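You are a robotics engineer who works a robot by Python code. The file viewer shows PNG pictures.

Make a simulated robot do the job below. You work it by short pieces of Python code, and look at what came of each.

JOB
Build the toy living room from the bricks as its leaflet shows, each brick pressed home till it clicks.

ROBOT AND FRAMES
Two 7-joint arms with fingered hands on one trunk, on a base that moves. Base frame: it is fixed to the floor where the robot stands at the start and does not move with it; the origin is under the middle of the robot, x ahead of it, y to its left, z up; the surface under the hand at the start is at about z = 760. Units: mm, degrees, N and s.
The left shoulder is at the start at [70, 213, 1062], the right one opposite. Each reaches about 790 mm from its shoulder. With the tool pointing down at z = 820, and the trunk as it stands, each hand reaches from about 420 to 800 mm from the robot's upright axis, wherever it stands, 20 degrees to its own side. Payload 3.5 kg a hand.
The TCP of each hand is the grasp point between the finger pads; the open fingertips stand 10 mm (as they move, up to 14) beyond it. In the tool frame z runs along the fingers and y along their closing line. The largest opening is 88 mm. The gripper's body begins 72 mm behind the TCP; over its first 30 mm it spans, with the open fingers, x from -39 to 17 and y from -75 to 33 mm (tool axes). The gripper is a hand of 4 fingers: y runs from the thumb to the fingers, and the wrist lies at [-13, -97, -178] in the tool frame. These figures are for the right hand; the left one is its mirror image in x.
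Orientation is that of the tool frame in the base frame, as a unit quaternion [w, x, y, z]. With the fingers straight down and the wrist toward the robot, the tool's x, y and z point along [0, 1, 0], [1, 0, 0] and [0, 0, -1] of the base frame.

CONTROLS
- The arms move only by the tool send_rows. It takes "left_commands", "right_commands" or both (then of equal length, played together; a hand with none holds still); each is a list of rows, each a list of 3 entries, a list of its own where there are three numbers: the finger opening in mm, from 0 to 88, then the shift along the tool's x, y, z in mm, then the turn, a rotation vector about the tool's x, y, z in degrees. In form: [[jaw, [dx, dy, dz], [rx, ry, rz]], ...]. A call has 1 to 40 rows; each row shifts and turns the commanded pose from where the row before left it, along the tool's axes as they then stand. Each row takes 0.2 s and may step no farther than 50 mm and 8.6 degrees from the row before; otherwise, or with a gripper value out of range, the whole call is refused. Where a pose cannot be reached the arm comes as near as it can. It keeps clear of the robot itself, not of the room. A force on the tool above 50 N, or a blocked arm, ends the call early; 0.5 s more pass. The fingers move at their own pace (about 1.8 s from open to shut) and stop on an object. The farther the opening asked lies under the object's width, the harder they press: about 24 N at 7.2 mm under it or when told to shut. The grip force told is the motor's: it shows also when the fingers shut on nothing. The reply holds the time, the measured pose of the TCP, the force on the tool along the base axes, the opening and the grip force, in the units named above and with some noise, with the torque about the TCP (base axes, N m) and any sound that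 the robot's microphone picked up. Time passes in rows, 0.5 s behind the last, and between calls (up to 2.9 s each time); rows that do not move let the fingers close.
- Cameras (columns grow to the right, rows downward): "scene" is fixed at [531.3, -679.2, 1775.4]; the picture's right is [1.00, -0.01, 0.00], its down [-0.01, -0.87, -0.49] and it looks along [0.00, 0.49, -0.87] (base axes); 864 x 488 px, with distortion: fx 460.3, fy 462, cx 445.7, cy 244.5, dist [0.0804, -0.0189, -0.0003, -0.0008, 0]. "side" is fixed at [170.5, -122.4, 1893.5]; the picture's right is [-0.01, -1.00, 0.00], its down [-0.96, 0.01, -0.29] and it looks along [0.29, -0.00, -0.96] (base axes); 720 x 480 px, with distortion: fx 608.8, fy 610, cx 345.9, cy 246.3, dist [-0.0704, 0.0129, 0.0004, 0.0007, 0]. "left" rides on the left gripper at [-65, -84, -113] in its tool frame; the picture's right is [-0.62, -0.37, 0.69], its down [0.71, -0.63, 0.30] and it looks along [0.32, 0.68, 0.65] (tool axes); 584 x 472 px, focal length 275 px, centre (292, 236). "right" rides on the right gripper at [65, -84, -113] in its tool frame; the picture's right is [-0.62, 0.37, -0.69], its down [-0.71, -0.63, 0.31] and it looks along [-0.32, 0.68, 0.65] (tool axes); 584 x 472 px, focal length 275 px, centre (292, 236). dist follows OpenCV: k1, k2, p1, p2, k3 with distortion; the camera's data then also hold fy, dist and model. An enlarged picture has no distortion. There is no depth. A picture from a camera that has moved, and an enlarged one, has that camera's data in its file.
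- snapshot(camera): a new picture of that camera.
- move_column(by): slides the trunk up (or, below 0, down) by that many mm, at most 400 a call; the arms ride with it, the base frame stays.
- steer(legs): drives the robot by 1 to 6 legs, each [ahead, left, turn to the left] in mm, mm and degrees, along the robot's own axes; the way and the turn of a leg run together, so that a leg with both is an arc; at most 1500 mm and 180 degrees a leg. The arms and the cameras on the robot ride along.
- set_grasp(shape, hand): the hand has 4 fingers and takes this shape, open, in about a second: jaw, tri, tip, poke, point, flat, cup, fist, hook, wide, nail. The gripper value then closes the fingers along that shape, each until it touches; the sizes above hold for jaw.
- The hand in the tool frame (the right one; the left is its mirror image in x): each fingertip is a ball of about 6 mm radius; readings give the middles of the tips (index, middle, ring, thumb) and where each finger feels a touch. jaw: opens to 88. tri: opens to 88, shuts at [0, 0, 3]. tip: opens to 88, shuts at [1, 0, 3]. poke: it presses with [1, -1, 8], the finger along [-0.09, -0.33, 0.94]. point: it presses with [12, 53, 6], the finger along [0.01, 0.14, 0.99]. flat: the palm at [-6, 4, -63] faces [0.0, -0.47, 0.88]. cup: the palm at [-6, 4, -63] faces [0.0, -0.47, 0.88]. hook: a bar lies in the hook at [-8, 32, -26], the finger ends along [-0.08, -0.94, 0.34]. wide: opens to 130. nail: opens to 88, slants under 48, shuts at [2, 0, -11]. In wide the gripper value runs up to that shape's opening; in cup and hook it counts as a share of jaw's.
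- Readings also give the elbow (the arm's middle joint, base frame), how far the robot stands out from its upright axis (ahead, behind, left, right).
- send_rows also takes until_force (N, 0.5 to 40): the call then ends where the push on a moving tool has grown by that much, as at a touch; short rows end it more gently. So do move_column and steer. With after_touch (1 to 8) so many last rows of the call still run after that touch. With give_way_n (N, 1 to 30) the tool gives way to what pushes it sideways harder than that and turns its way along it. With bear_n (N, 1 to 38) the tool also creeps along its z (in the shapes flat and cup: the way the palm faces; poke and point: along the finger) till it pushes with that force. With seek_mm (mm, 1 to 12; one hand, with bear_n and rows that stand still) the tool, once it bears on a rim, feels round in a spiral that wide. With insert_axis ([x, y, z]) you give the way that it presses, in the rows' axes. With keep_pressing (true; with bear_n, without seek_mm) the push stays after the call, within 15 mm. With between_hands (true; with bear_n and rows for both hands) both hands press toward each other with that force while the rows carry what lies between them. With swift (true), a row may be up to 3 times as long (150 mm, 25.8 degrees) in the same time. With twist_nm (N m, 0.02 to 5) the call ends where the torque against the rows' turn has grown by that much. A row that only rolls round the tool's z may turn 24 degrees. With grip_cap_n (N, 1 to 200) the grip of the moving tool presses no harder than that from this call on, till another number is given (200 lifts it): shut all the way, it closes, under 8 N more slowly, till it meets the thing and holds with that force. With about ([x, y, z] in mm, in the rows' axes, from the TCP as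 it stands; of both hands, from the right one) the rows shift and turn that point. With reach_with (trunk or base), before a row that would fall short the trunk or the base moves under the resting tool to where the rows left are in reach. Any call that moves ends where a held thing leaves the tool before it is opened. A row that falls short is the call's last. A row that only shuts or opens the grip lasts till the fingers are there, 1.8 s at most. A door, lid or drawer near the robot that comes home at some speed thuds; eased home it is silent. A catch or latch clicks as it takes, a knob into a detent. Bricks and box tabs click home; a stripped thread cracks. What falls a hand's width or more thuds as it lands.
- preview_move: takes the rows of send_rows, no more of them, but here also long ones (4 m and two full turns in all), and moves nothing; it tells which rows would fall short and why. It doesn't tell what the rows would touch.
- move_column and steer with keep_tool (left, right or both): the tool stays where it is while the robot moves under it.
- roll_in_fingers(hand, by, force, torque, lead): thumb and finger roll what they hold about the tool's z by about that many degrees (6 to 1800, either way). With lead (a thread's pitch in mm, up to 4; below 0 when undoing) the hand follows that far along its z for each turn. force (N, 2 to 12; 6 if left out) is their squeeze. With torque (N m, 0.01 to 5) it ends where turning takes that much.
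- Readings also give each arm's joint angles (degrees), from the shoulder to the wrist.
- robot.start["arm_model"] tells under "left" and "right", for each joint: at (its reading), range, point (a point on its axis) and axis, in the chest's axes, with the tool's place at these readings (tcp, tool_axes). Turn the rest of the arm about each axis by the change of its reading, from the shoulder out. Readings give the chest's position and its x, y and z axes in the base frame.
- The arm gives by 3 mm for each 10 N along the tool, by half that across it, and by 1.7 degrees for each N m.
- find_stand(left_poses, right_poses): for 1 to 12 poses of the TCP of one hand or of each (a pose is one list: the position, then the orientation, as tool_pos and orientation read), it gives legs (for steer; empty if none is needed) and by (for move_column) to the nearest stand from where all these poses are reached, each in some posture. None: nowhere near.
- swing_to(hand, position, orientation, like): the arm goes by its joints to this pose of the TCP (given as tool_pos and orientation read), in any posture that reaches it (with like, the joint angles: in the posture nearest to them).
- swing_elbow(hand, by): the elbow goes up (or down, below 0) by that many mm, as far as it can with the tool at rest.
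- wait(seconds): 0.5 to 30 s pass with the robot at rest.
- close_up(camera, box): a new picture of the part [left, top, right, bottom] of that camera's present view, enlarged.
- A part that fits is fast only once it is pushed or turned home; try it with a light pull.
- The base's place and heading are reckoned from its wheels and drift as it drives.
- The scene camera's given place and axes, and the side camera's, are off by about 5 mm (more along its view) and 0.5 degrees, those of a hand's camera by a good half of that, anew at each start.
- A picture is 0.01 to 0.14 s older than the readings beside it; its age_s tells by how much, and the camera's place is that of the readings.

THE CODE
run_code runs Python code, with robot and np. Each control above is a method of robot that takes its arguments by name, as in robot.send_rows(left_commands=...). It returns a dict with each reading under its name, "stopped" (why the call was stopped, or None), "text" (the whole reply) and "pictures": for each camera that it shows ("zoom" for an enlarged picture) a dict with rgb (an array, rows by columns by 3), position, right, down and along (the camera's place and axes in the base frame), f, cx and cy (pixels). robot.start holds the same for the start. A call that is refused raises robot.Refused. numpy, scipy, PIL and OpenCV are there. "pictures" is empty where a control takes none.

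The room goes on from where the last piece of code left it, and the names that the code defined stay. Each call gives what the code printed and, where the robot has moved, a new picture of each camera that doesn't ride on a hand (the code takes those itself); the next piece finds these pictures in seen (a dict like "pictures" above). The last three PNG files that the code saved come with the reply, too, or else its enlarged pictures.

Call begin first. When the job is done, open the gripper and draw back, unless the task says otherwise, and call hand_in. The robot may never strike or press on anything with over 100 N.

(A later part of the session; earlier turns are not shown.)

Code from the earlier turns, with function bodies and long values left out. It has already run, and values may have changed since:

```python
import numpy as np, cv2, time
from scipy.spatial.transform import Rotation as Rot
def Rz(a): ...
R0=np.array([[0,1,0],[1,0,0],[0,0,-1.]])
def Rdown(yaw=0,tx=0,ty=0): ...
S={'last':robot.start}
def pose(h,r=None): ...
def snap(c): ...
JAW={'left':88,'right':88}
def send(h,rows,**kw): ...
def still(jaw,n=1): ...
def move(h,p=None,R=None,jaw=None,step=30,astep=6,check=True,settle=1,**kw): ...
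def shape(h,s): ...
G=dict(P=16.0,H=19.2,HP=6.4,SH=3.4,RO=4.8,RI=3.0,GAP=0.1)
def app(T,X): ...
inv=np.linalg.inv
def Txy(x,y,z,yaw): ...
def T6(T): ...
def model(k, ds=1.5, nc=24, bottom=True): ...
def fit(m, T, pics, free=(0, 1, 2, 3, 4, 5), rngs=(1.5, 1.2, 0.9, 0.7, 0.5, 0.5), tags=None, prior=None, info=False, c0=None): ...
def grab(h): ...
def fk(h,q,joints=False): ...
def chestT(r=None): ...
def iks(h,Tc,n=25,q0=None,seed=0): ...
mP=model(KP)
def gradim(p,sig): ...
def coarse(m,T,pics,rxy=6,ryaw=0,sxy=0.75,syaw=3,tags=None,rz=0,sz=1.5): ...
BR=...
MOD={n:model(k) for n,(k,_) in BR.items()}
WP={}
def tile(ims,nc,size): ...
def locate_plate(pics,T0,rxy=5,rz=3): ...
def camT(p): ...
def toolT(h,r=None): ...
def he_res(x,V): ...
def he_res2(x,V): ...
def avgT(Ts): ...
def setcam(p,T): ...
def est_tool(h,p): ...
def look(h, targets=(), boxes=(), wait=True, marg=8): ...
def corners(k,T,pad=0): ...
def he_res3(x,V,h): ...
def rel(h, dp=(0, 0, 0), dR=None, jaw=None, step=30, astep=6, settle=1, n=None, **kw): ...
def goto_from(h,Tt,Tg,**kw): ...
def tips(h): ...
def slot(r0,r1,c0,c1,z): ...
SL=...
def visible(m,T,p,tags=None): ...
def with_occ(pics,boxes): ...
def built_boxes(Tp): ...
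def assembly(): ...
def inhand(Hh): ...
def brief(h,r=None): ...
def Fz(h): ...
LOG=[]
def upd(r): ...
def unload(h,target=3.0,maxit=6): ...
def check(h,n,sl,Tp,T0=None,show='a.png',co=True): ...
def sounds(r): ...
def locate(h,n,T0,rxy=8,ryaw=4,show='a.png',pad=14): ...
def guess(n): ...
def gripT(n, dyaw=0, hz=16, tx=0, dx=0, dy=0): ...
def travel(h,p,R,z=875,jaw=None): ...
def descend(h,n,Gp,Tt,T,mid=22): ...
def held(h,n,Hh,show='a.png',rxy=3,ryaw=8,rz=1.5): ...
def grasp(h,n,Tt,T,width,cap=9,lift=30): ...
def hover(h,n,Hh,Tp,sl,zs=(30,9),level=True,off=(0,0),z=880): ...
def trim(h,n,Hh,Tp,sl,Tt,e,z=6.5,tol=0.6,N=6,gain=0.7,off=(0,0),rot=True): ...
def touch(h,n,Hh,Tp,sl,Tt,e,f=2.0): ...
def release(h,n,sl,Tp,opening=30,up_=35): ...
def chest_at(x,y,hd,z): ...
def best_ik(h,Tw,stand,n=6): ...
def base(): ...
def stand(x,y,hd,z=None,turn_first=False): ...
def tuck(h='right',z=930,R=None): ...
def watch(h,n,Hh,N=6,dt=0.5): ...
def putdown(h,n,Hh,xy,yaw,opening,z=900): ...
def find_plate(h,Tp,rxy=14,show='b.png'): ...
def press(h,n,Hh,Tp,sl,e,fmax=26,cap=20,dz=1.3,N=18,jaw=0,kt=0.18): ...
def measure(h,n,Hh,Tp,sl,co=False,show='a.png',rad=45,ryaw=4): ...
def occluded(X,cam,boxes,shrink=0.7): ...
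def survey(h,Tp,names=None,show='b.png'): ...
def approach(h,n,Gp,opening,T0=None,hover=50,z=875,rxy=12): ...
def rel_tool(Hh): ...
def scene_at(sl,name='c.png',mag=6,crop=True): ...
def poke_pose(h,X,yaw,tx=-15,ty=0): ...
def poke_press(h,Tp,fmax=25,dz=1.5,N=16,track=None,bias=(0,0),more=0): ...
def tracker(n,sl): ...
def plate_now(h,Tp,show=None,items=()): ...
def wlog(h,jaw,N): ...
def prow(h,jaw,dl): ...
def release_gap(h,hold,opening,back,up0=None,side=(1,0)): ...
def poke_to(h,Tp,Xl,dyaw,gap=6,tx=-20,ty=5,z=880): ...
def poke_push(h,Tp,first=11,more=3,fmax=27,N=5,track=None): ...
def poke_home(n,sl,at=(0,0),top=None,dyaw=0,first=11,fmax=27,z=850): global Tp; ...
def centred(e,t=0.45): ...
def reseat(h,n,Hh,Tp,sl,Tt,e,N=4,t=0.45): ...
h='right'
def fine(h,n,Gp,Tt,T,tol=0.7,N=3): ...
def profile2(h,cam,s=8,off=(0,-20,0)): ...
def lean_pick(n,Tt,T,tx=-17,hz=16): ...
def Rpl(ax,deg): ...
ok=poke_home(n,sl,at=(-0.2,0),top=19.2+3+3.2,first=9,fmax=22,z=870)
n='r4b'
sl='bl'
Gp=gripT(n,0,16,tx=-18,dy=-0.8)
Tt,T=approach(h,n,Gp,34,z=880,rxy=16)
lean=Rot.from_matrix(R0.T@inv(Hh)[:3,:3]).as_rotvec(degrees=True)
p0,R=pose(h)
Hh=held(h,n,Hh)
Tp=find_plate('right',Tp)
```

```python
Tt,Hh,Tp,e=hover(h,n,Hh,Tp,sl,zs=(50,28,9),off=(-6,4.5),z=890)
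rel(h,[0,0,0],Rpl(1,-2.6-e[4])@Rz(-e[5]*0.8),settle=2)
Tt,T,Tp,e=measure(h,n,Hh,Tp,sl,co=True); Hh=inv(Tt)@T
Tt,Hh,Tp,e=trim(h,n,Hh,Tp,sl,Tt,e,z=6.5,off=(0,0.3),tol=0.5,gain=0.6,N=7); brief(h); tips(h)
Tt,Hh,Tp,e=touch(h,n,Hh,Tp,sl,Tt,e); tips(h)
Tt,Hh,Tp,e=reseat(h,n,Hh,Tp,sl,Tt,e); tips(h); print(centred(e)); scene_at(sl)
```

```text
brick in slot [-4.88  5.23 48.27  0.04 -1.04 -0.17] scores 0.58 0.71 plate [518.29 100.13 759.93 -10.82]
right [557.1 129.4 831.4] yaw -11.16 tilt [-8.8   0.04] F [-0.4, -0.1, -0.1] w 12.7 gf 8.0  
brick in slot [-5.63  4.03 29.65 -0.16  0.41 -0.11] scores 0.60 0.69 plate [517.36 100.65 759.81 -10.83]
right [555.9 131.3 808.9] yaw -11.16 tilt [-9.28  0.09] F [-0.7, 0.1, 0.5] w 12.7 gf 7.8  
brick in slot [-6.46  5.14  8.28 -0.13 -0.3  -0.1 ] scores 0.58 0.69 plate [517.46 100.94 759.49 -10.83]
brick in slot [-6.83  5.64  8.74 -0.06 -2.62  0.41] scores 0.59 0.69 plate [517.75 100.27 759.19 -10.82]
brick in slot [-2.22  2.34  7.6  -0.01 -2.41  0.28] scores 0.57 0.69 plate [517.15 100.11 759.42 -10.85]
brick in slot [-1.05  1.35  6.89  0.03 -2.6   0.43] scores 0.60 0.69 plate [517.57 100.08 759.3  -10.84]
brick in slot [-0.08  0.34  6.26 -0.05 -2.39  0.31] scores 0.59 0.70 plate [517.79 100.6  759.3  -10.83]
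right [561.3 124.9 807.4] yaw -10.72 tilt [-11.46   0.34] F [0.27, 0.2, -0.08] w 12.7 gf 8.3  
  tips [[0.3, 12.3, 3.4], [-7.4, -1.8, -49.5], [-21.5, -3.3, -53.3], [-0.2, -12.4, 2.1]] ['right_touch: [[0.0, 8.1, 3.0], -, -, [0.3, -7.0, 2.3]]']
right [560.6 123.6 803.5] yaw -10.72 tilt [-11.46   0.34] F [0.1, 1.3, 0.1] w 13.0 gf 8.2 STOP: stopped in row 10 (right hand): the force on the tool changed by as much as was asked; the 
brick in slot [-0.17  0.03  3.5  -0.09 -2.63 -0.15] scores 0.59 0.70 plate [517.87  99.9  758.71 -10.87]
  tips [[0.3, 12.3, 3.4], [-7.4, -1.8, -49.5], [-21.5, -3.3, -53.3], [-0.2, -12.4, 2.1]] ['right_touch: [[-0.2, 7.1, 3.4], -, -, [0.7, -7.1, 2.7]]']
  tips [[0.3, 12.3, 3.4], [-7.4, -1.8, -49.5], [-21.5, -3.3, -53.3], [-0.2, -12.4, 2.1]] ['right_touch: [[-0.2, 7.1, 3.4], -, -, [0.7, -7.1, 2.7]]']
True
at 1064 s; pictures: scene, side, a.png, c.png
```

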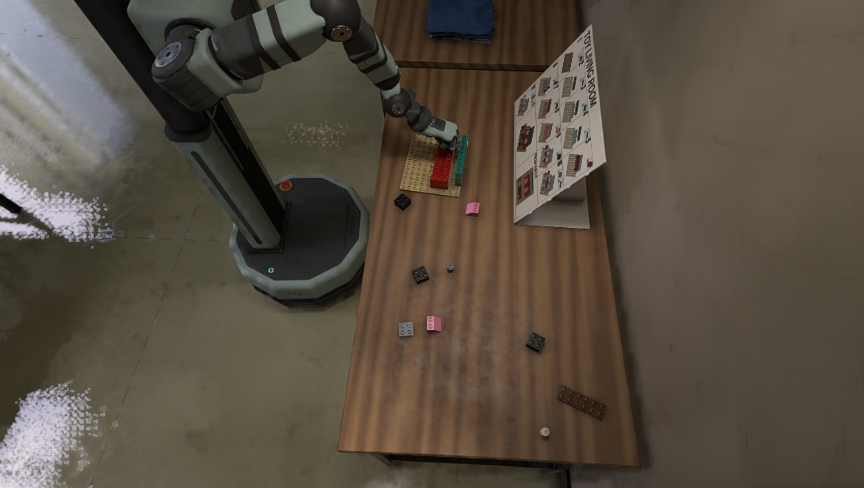

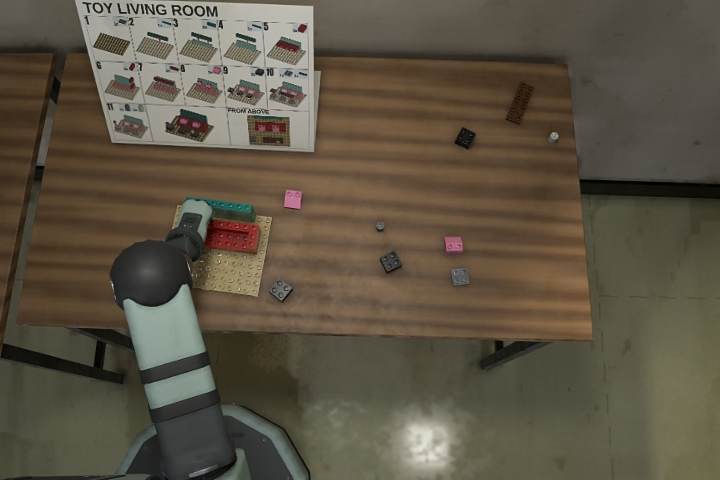

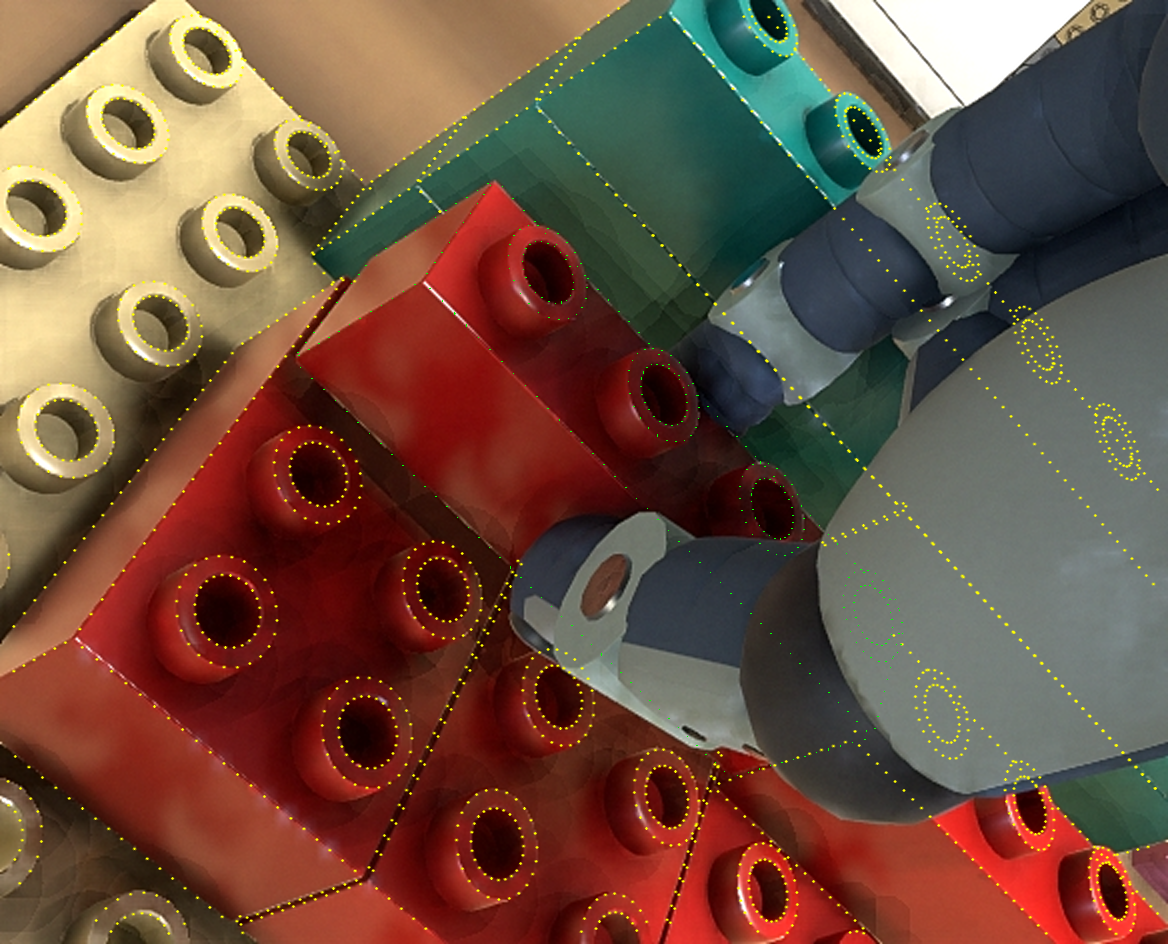

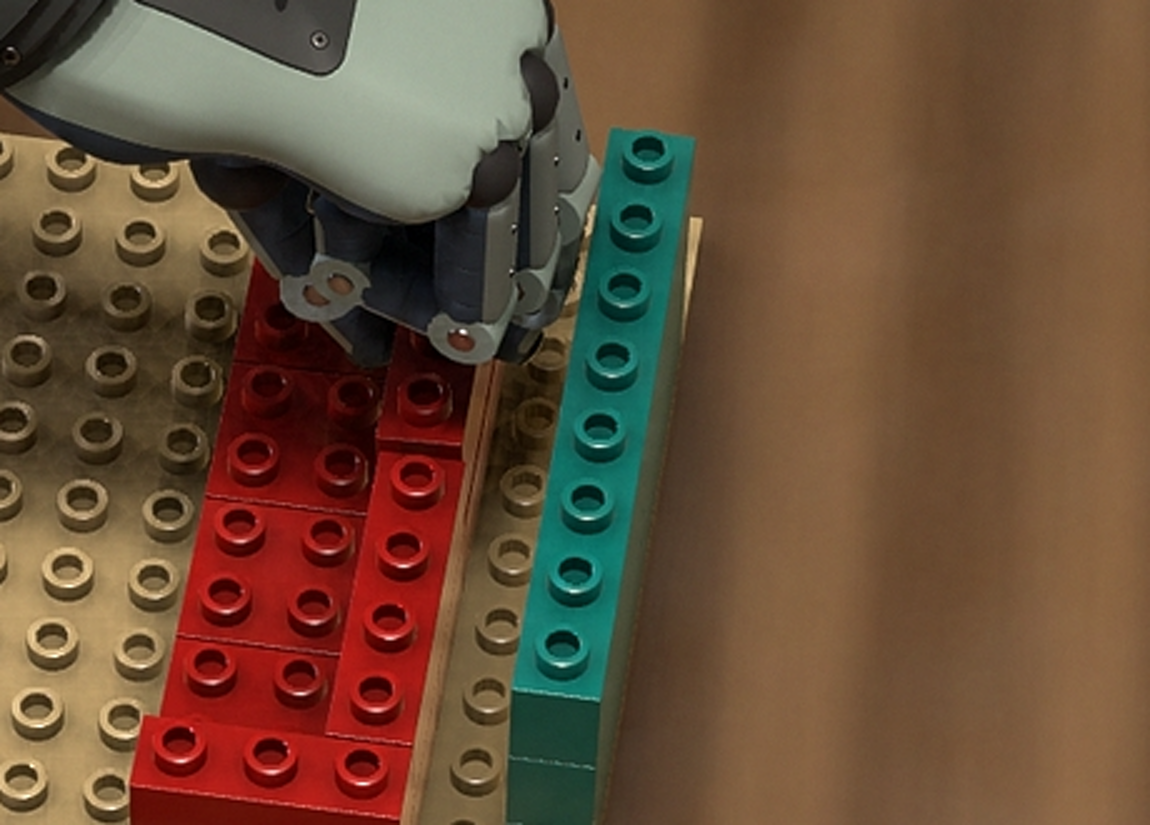

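```python
Tt,Hh,Tp,e,ok=press(h,n,Hh,Tp,sl,e,fmax=5.5,cap=8,dz=1.1,N=6,kt=0.08,jaw=JAW[h]); print(ok,JAW); tips(h)
tp_=app(inv(Tp)@Tt,np.array(S['last'][h+'_fingertips'])[[0,3]]); print('tips in plate',tp_)
if centred(e) and tp_[1,2]>37.0:
    release_gap(h,JAW[h],17,0.9,side=(1,0))
    Tt,T,Tp,e=check(h,n,sl,Tp); print(LOG[-2:])
scene_at(sl)
```

```text
right [560.8 123.4 803.8] yaw -10.72 tilt [-11.46   0.34] F [-0.46, 0.41, 2.84] w 13.0 gf 8.2  
brick in slot [-0.08  0.01  3.32 -0.01 -2.57 -0.19] scores 0.59 0.70 plate [518.22  99.63 759.21 -10.83]
right [562.4 122.3 803.5] yaw -10.72 tilt [-11.62   0.36] F [-0.55, 0.25, 4.22] w 14.5 gf 8.1  
brick in slot [-0.03  0.06  3.32 -0.1  -4.83  0.04] scores 0.58 0.69 plate [518.12  99.4  759.18 -10.84]
right [562.4 122.3 803.5] yaw -10.72 tilt [-11.62   0.36] F [-0.98, 0.22, 4.7] w 14.5 gf 8.3  
brick in slot [ 0.02  0.03  3.2  -0.03 -4.77  0.03] scores 0.57 0.69 plate [518.12  99.41 759.15 -10.84]
right [562.9 123.2 803.3] yaw -10.80 tilt [-11.56   0.28] F [-3.0, 0.18, 6.87] w 14.6 gf 7.4  
brick in slot [ 0.09  0.02  2.91 -0.01 -3.92  0.01] scores 0.60 0.70 plate [518.49  99.62 759.66 -10.91]
False {'left': 88.0, 'right': 4.0}
  tips [[1.3, 10.7, 2.5], [-7.4, -1.8, -49.5], [-21.5, -2.4, -54.9], [0.8, -13.4, 2.1]] ['right_touch: [[1.1, 6.5, 1.6], -, -, [-1.1, -8.8, 3.5]]']
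tips in plate [[50.24 32.6  42.61]
 [26.55 32.05 38.15]]
right [561.6 124.7 803.2] yaw -10.80 tilt [-11.4    0.26] F [0.61, 0.37, 1.35] w 16.8 gf 0.0  
  tips [[0.1, 12.0, 3.1], [-7.4, -1.8, -49.5], [-21.5, -2.4, -54.9], [-0.3, -14.4, 1.2]] ['right_touch: [[0.4, 7.4, 2.3], -, -, -]']
right [556.  126.3 849.8] yaw -10.80 tilt [-11.4    0.26] F [0.2, -0.5, -0.6] w 18.6 gf 0.0  
  tips [[1.0, 13.6, 3.5], [-6.7, -4.0, -41.2], [-21.1, -5.6, -46.1], [0.5, -14.3, 2.1]] []
brick in slot [ 0.16  0.    2.91 -0.01 -4.43  0.  ] scores 0.73 0.71 plate [518.1  100.46 759.79 -10.74]
[(916.4, ['heard: click']), (1014.1, ['heard: click'])]
at 1074 s; pictures: scene, side, a.png, c.png
```

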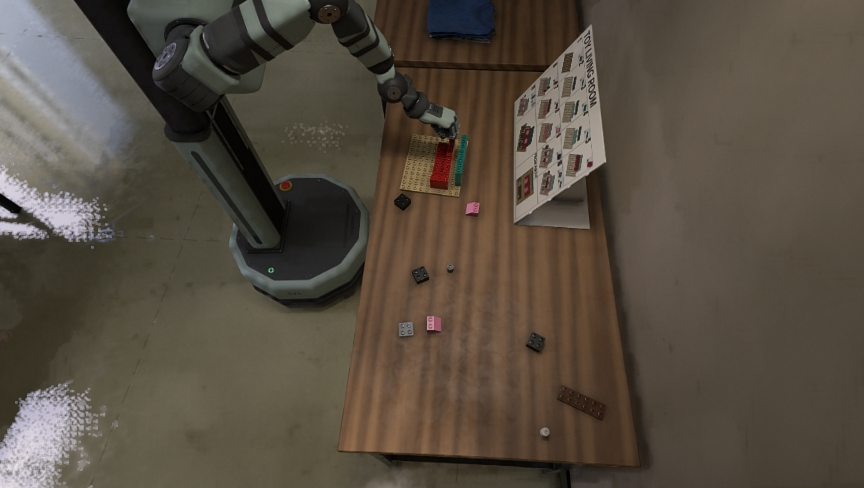

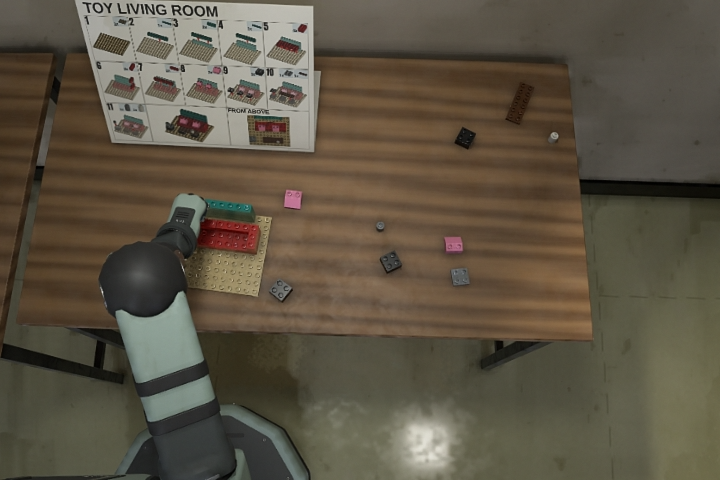

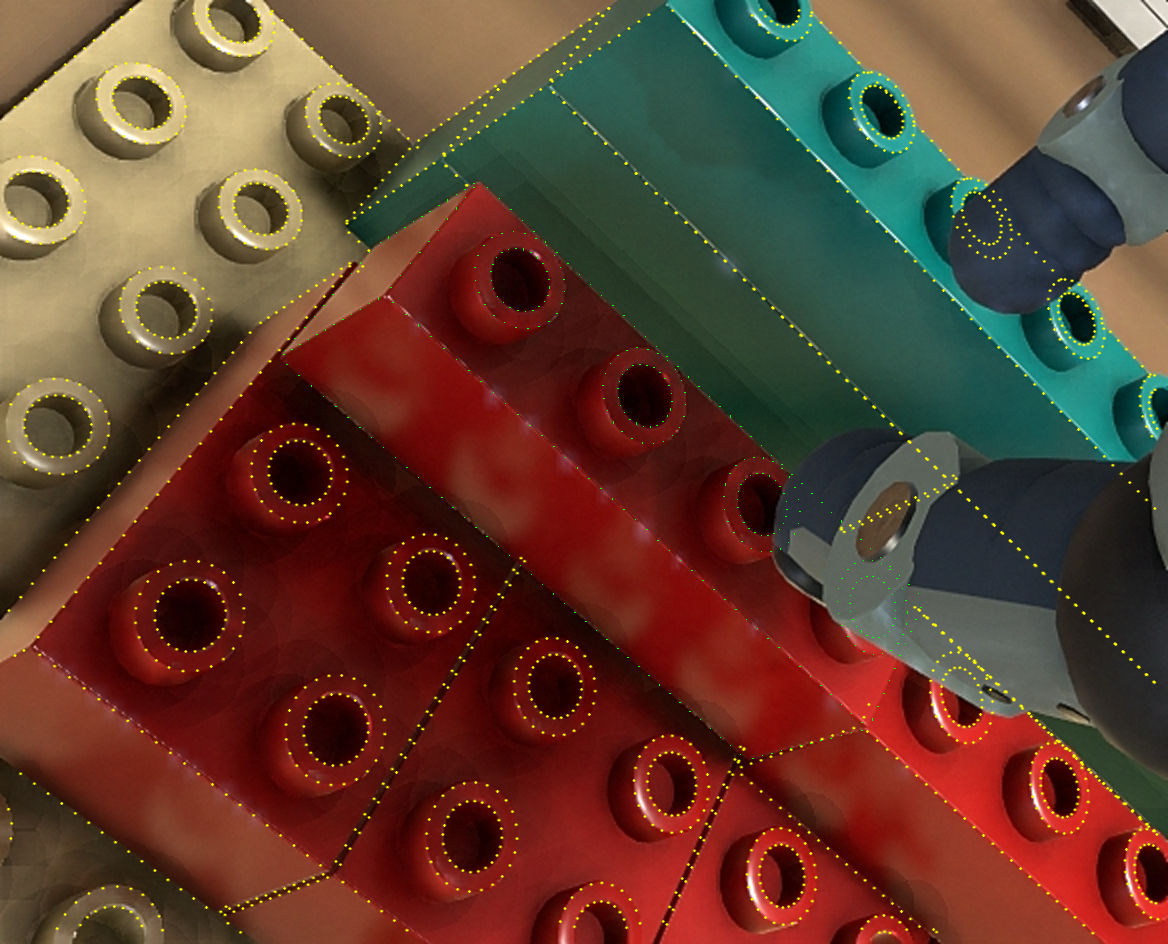

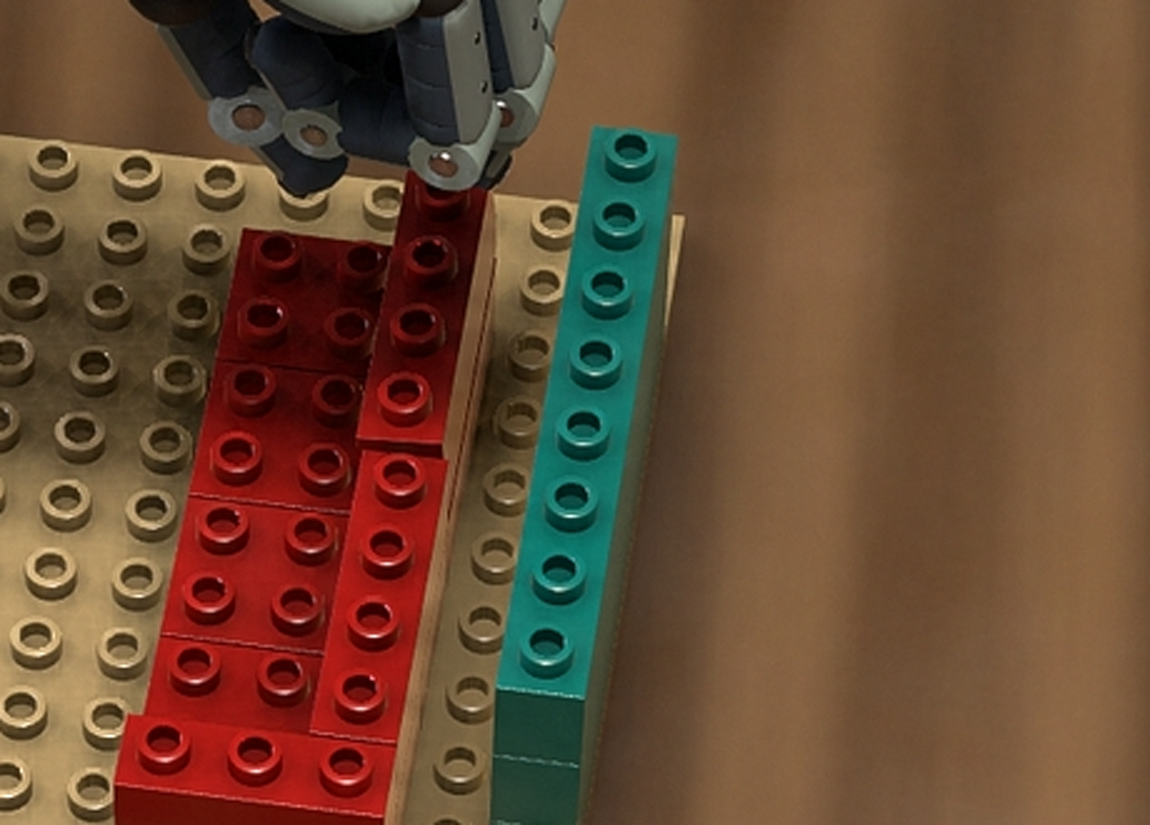

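```python
ok=poke_home(n,sl,at=(-0.6,0),top=19.2+3+3.2,first=8,fmax=22,z=870); print(ok); scene_at(sl)
```

```text
plate [518.56 100.33 759.11 -10.74] 0.90 index tip in plate [39.78 32.18 70.14]
plate [518.13 100.14 760.19 -10.76] 0.90 index tip in plate [39.69 32.82 59.61]
plate [518.45 100.01 759.73 -10.77] 0.91 index tip in plate [38.79 31.5  58.97]
right [562.6 121.8 817.2] yaw -10.73 tilt [-19.88   5.22] F [1.0, 0.3, 1.1] w 0.0 gf 0.0 STOP: stopped in row 10 (right hand): the force on the tool changed by as much as was asked; the 
  tips [[2.5, -1.1, 2.6], [-7.2, -2.3, -39.0], [-21.4, -5.8, -45.7], [5.0, -3.1, -34.3]] ['right_touch: [[1.7, -2.8, 5.0], -, -, -]']
right [562.5 121.4 810.3] yaw -10.67 tilt [-20.05   5.23] F [0.8, 1.44, 7.19] w 0.0 gf 0.0  
  tips [[2.9, 1.9, 2.6], [-7.2, -2.3, -39.0], [-21.4, -5.8, -45.7], [5.0, -3.1, -34.3]] ['right_touch: [[0.2, 1.4, 3.4], -, -, -]']
  ** t=1088.0 ['heard: click']
right [563.5 121.6 809.4] yaw -10.78 tilt [-20.38   5.28] F [1.41, 0.73, 10.61] w 0.0 gf 0.1  ['heard: click']
  tips [[1.7, 0.6, 3.7], [-7.2, -2.3, -39.0], [-21.4, -5.8, -45.7], [5.0, -3.1, -34.3]] ['right_touch: [[0.8, -0.1, 3.4], -, -, -]']
right [564.1 124.  853.6] yaw -10.64 tilt [-19.82   5.12] F [0.8, 0.6, 0.1] w 0.0 gf 0.1  
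plate [514.25  99.86 758.78 -10.04] 0.89 index tip in plate [44.94 33.32 93.2 ]
       bl [ 0.01  0.04  0.07  0.15 -0.05  0.17] 0.76
[['heard: click']]
True
at 1090 s; pictures: scene, side, a.png, c.png
```

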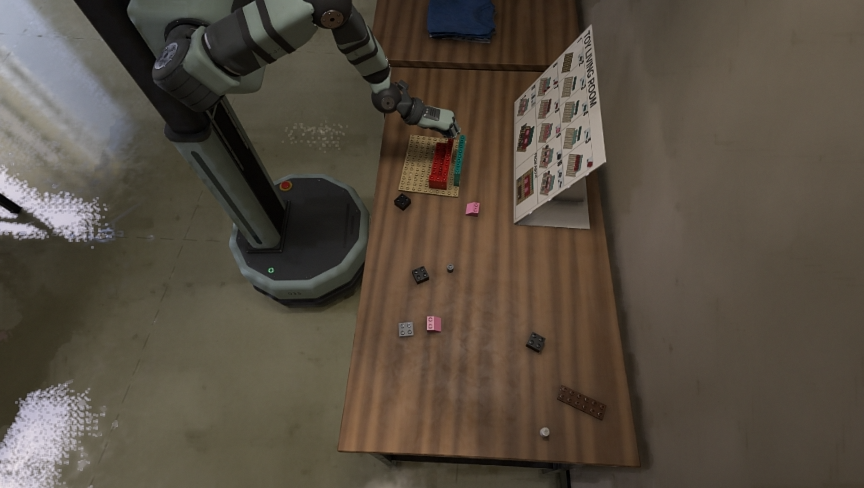

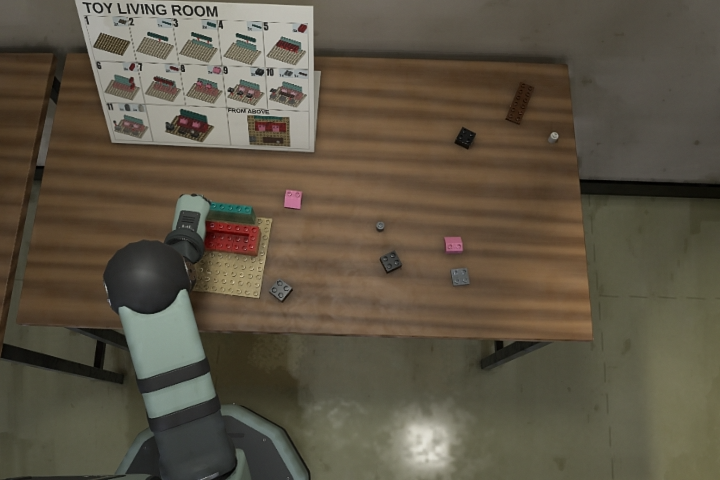

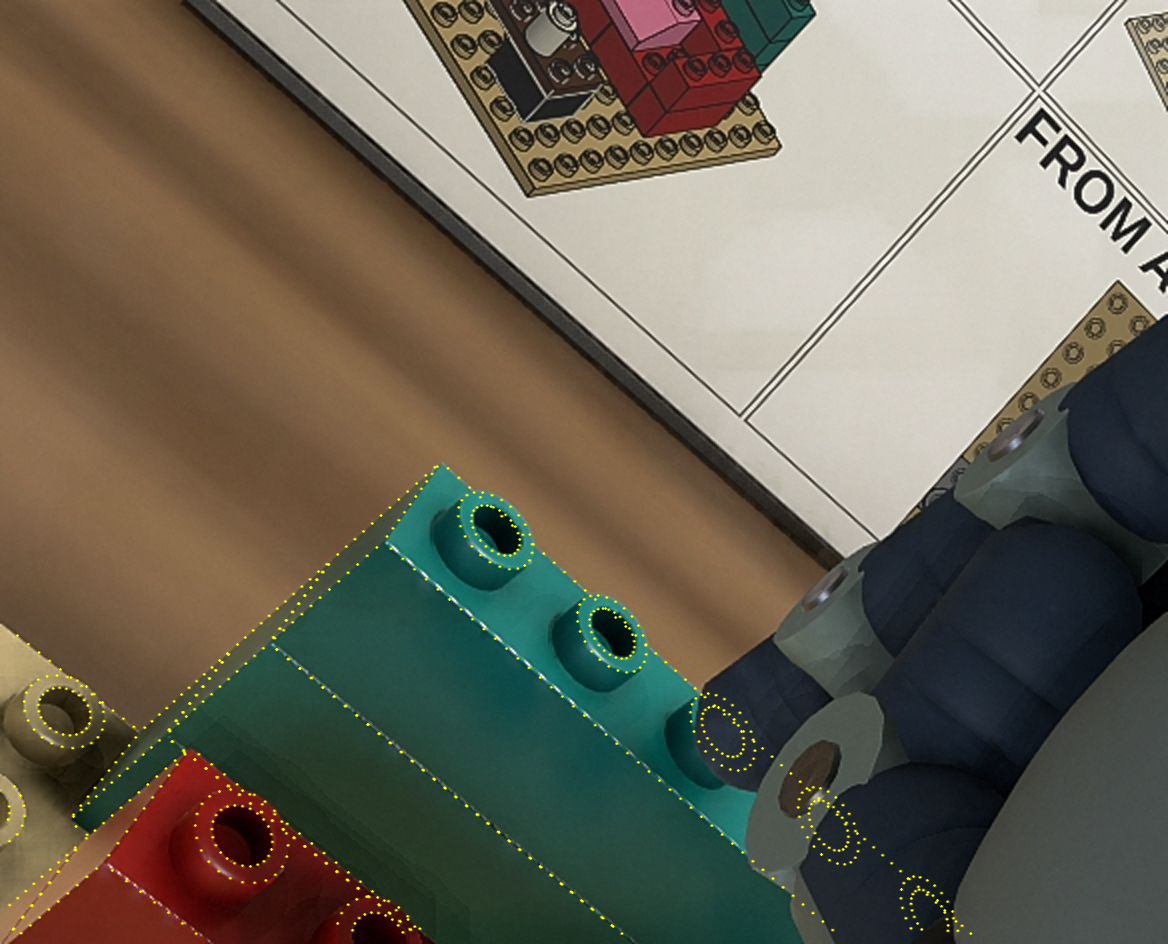

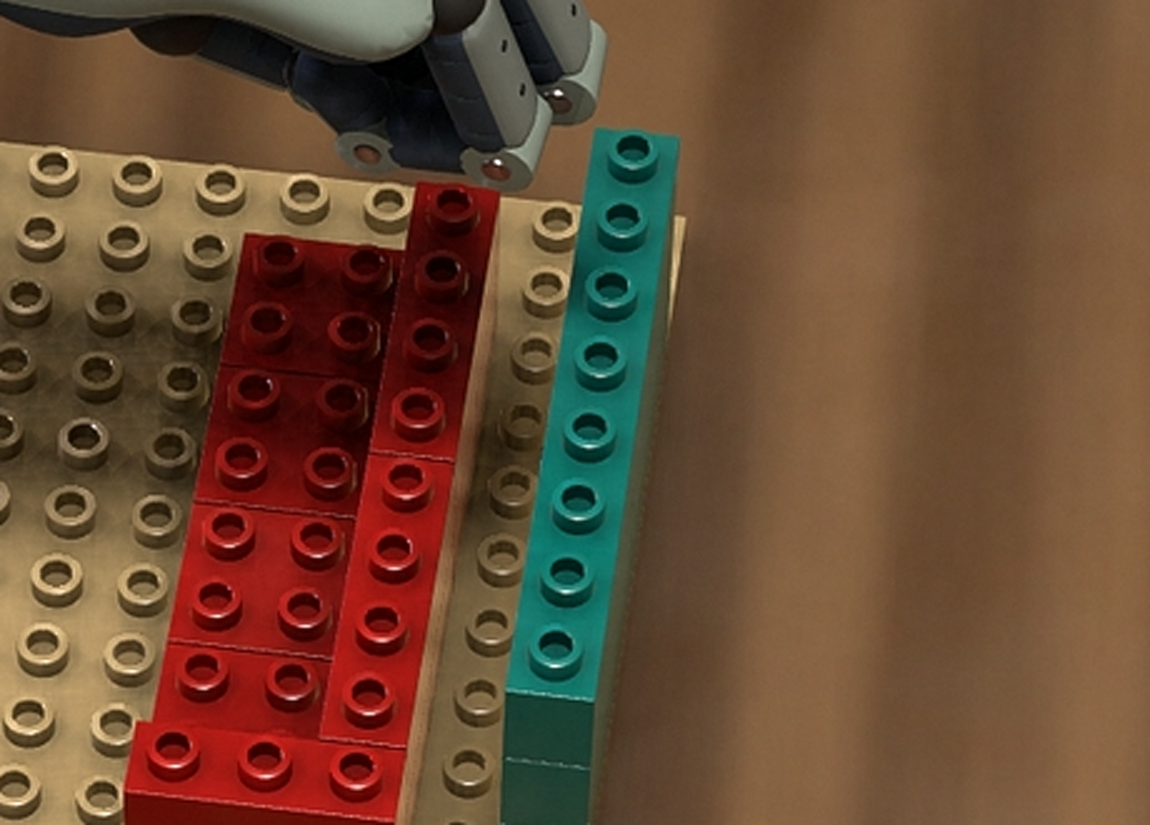

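```python
def plate_drift():
    out=[]
    for cam in('side','scene'):
        p0_=dict(robot.start['pictures'][cam]); p1_=snap(cam); res=[]
        for p_ in(p0_,p1_):
            T0=Txy(512,128,759.5,-8.5)
            Tq,s0=coarse(mP,T0,[p_],rxy=30,sxy=1.5,ryaw=4,syaw=1,tags=[2,3,4]); Tq,s=fit(mP,Tq,[p_],free=(0,1,5),rngs=(3,2.5,2,2)); res.append(T6(Tq)[[0,1,5]]); 
        print(cam,res,'drift',res[1]-res[0])
n='pa'; sl='pr'
move(h,[560,20,900],Rdown(20,-10)); shape(h,'tip'); send(h,still(46,6))
print(BR[n], T6(WP[n]), T6(WP['pb']))
OFF=np.array([-2.,-26.])
Gp=gripT(n,90,17.5,tx=0,dx=-4.0,dy=0.3); print(Gp[:3,3])
Tt,T=approach(h,n,Gp,46,z=890,rxy=14); brief(h)
try: plate_drift()
except Exception as ex: print(repr(ex))
```

```text
((2, 2, 'slope'), (293, 199)) [609.75 -24.6  760.     0.     0.    -8.54] [ 513.58 -334.9   760.      0.      0.   -179.73]
[ 4.   0.3 17.5]
pa at [611.45 -51.21 758.68   0.     0.   -10.77] scores 0.47 0.72
offset from survey [  1.69 -26.61] joints [82.0, 23.6, 30.9, 17.5, -29.9, -74.0, -79.0]
right [610.2 -50.6 827.1] yaw 81.51 tilt [-0.11  0.01] F [0.0, 0.0, 0.17] w 46.2 gf 0.1  
side [array([518.35, 140.82,  -8.04]), array([506.1 , 123.  ,  -7.78])] drift [-12.25 -17.82   0.26]
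scene [array([514.82, 152.62,  -8.62]), array([500.  , 135.54,  -9.66])] drift [-14.83 -17.08  -1.04]
at 1100 s; pictures: scene, side, a.png
```

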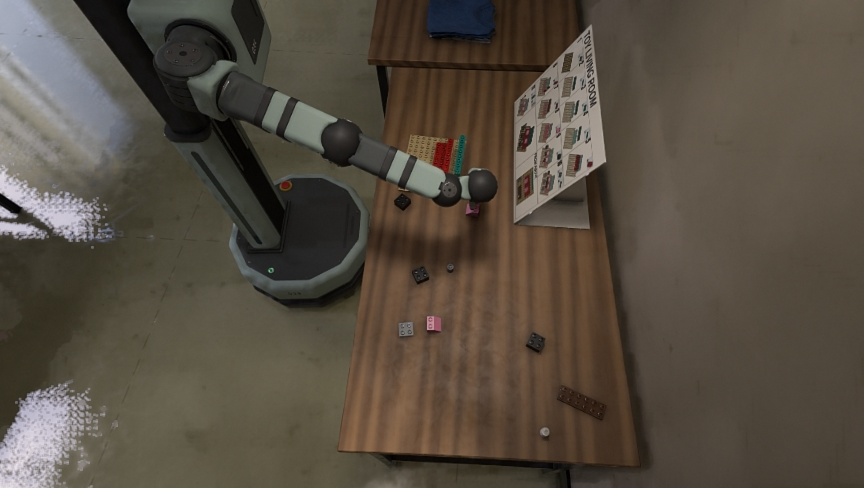

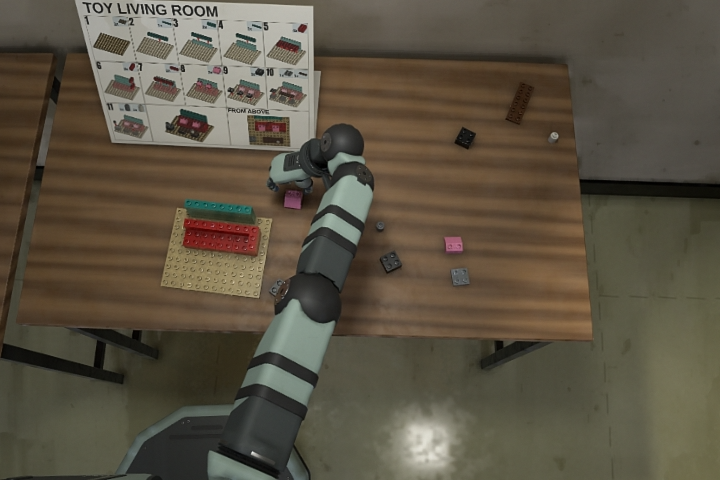

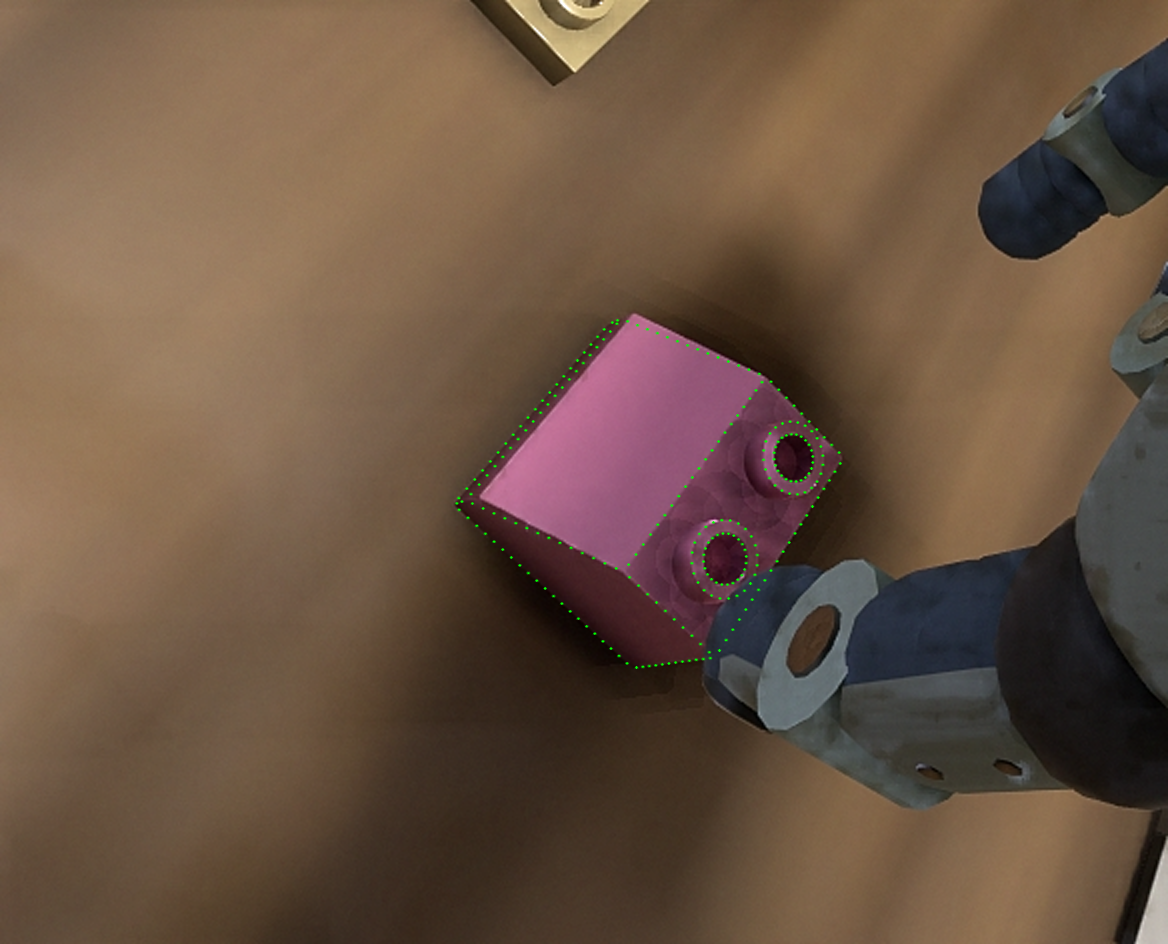

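```python
src=open('lib3.py').read(); i=src.find('def model'); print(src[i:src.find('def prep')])
tg=T@Gp
for st in [(-5,233,-1,1140),(0,160,0,1140),(0,120,0,1140),(0,160,0,1100)]:
    o=[best_ik(h,t,st) for t in (tg,Tp@SL['pr']@Gp,Tp@SL['pl']@Gp)]; print(st,[None if k is None else (round(k[0]),k[1][3].round()) for k in o])
```

```text
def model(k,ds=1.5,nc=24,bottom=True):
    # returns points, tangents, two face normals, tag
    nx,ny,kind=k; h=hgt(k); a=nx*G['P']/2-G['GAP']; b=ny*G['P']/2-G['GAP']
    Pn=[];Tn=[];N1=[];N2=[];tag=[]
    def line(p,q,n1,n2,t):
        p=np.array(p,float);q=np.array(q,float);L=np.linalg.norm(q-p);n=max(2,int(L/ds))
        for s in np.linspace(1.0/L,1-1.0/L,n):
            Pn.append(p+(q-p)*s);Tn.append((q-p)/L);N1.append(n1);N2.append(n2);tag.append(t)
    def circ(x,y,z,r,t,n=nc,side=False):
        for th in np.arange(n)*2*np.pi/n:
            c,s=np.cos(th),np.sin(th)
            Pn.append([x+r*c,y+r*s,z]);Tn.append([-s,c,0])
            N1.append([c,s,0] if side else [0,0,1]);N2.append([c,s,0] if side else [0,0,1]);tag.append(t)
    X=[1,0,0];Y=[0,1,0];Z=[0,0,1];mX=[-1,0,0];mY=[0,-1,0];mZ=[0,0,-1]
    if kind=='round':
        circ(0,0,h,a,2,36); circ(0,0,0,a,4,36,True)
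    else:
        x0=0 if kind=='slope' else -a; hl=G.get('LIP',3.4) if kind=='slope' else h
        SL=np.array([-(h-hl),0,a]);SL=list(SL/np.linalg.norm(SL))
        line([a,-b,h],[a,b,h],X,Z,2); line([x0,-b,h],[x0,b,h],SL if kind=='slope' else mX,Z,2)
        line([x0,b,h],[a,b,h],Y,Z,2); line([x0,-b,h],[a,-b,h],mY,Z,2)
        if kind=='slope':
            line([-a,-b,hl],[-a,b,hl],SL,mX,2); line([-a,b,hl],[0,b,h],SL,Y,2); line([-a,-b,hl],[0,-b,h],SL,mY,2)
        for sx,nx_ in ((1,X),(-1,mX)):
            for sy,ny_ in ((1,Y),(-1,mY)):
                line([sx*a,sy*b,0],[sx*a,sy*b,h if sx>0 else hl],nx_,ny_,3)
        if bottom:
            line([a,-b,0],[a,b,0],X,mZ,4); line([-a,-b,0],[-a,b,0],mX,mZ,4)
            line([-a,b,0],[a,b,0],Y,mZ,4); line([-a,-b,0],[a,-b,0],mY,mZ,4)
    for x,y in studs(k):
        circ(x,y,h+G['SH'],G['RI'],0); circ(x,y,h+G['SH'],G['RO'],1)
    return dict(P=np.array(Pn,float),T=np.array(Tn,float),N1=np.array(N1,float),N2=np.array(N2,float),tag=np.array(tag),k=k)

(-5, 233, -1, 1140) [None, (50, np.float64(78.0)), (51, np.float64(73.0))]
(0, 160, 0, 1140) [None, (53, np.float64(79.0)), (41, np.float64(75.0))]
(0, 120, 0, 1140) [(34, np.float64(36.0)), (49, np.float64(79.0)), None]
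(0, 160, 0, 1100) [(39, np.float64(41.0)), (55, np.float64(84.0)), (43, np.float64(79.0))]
at 1100 s; pictures: none, as the robot has not moved
```

```python
p0,R=pose(h); move(h,[570,-40,905])
stand(20,140,0,1100)
Tt,T=approach(h,n,Gp,46,T0=T,z=865,rxy=10); brief(h)
_,_,zs=look(h,[corners(BR[n][0],T,12)])
res=[]
for lip in(3.4,4.5,5.5,6,6.4,7,7.5):
    G['LIP']=lip; m=model(BR[n][0]); Tq,s=fit(m,T,zs,free=(0,1,2,5)); res.append((s,lip)); print(lip,round(s,3),T6(Tq))
G['LIP']=max(res)[1]; MOD['pa']=MOD['pb']=model(BR[n][0])
Tt,T,s=locate(h,n,T,rxy=3)
```

```text
base [ 22.  143.   -0.8] None
chest [24.0, 143.6, 1103.2] None
pa at [611.17 -51.93 759.21   0.     0.   -10.72] scores 0.49 0.76
offset from survey [  1.42 -27.33] joints [99.5, 9.7, -16.8, 41.0, -69.1, -32.6, -39.3]
right [615.9 -50.5 826.2] yaw 79.33 tilt [ 0.09 -0.24] F [-0.03, 0.21, 0.43] w 46.2 gf 0.1  
3.4 0.751 [611.17 -52.02 759.21   0.     0.   -10.78]
4.5 0.737 [611.18 -52.01 759.2    0.     0.   -10.78]
5.5 0.79 [611.22 -51.97 759.13   0.     0.   -10.83]
6 0.831 [611.27 -51.95 759.06   0.     0.   -10.85]
6.4 0.854 [611.26 -51.96 759.08   0.     0.   -10.81]
7 0.862 [611.18 -52.02 759.17   0.     0.   -10.7 ]
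7.5 0.839 [611.15 -52.06 759.22   0.     0.   -10.64]
pa at [611.18 -52.01 759.22   0.     0.   -10.64] scores 0.52 0.87
at 1109 s; pictures: scene, side, a.png
```

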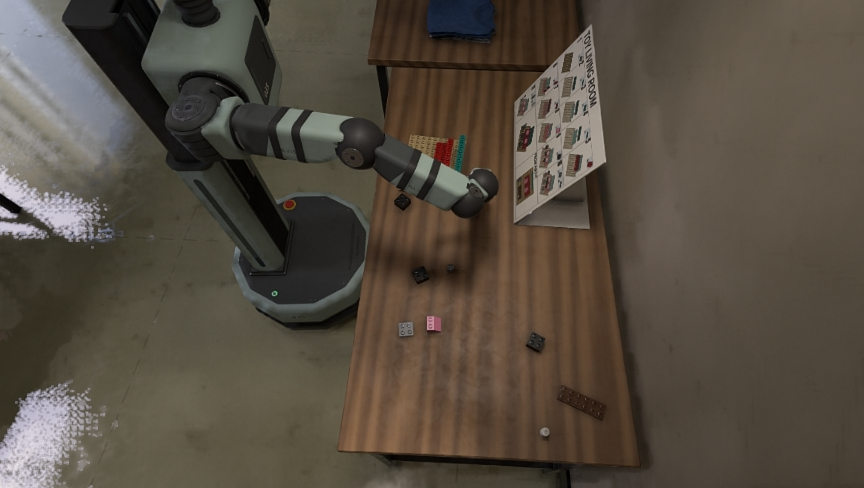

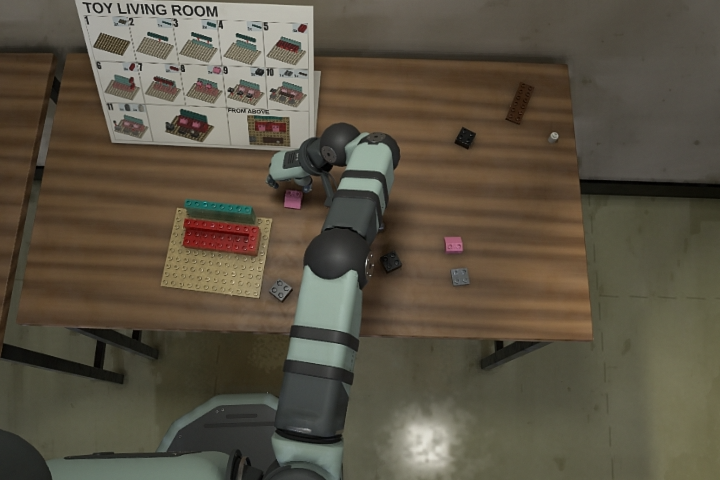

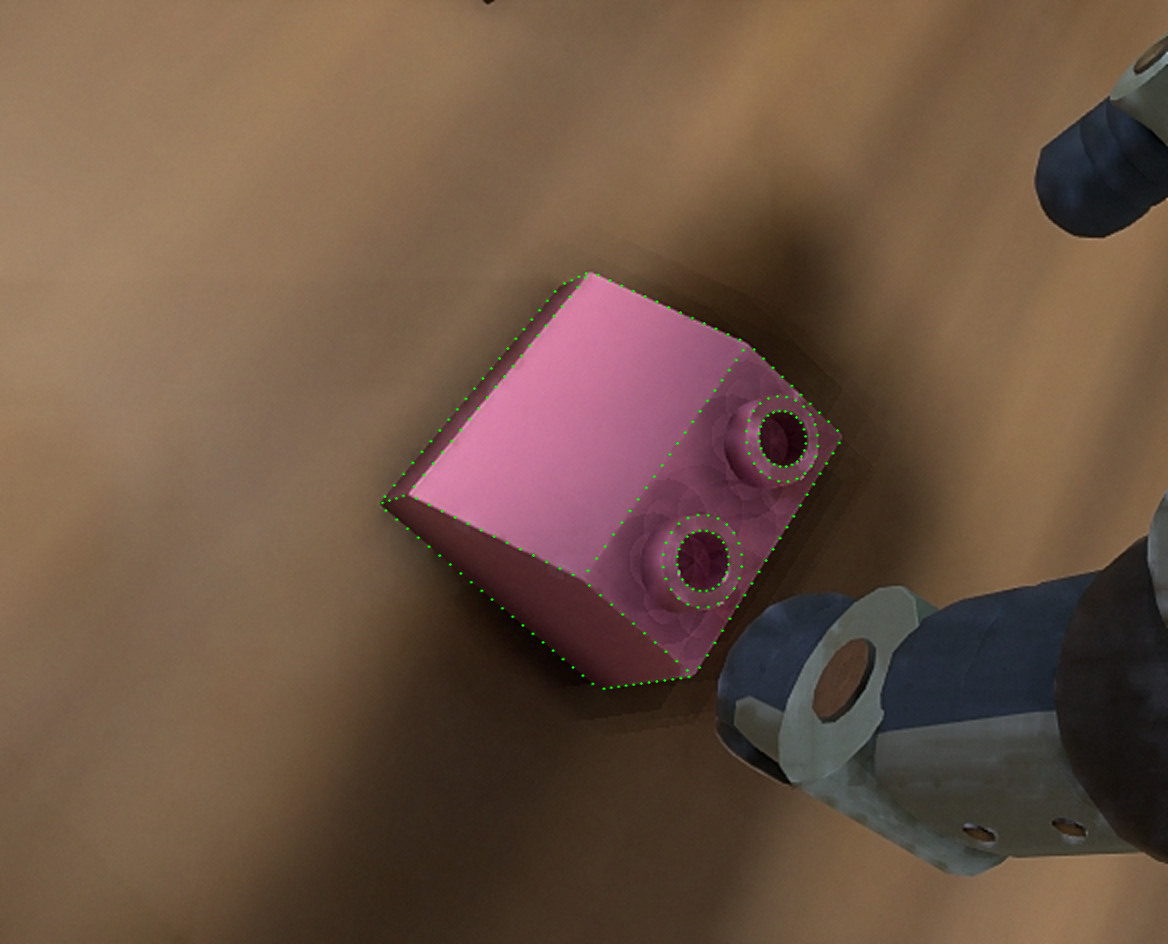

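```python
G['LIP']=6.7; MOD['pa']=MOD['pb']=model(BR[n][0])
Gp=gripT(n,90,17.5,tx=0,dx=-3.2,dy=0.3)
Tt,T=descend(h,n,Gp,Tt,T); Tt,T=fine(h,n,Gp,Tt,T,tol=0.8)
Hh=grasp(h,n,Tt,T,32,cap=8); tips(h); print(T6(Hh))
print('tips in brick',app(inv(Hh),np.array(S['last'][h+'_fingertips'])[[0,3]]))
```

```text
pa at [611.54 -51.87 758.98   0.     0.   -10.7 ] scores 0.43 0.81
right [615.3 -51.7 776.5] yaw 79.33 tilt [-0.19  0.48] F [0.5, 0.1, -0.2] w 46.2 gf 0.0  
pa at [611.49 -51.84 758.85   0.     0.   -10.76] scores 0.42 0.78
grip error (brick frame) [-0.14  0.8   0.19]
right [615.4 -51.5 776.6] yaw 79.33 tilt [-0.19  0.48] F [-0.05, -0.01, 0.03] w 24.0 gf 8.4  
  tips [[0.1, 19.3, 3.0], [-7.4, -2.1, -48.9], [-22.2, -3.6, -55.1], [0.0, -20.8, 2.7]] ['right_touch: [[0.4, 15.2, 3.0], -, -, [-0.1, -16.0, 2.4]]']
held [612.17 -50.81 758.86   0.34  -0.04 -10.59] score 0.70 tool in brick [ 2.62  0.17 17.69]
right [614.  -51.3 808. ] yaw 79.33 tilt [-0.41  0.5 ] F [-0.2, 0.5, 0.4] w 24.0 gf 7.8  
held [611.14 -51.35 789.33   0.24  -0.05 -10.47] score 0.76 tool in brick [ 2.62  0.13 17.72]
  tips [[0.1, 19.3, 3.0], [-7.4, -2.1, -48.9], [-22.2, -3.6, -55.1], [0.0, -20.8, 2.7]] ['right_touch: [[0.0, 14.8, 2.9], -, -, [0.2, -15.4, 3.4]]']
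[  2.46  -0.16  17.74 179.91   0.49 179.81]
tips in brick [[  2.55  19.43  14.75]
 [  2.53 -20.67  14.98]]
at 1118 s; pictures: scene, side, a.png
```

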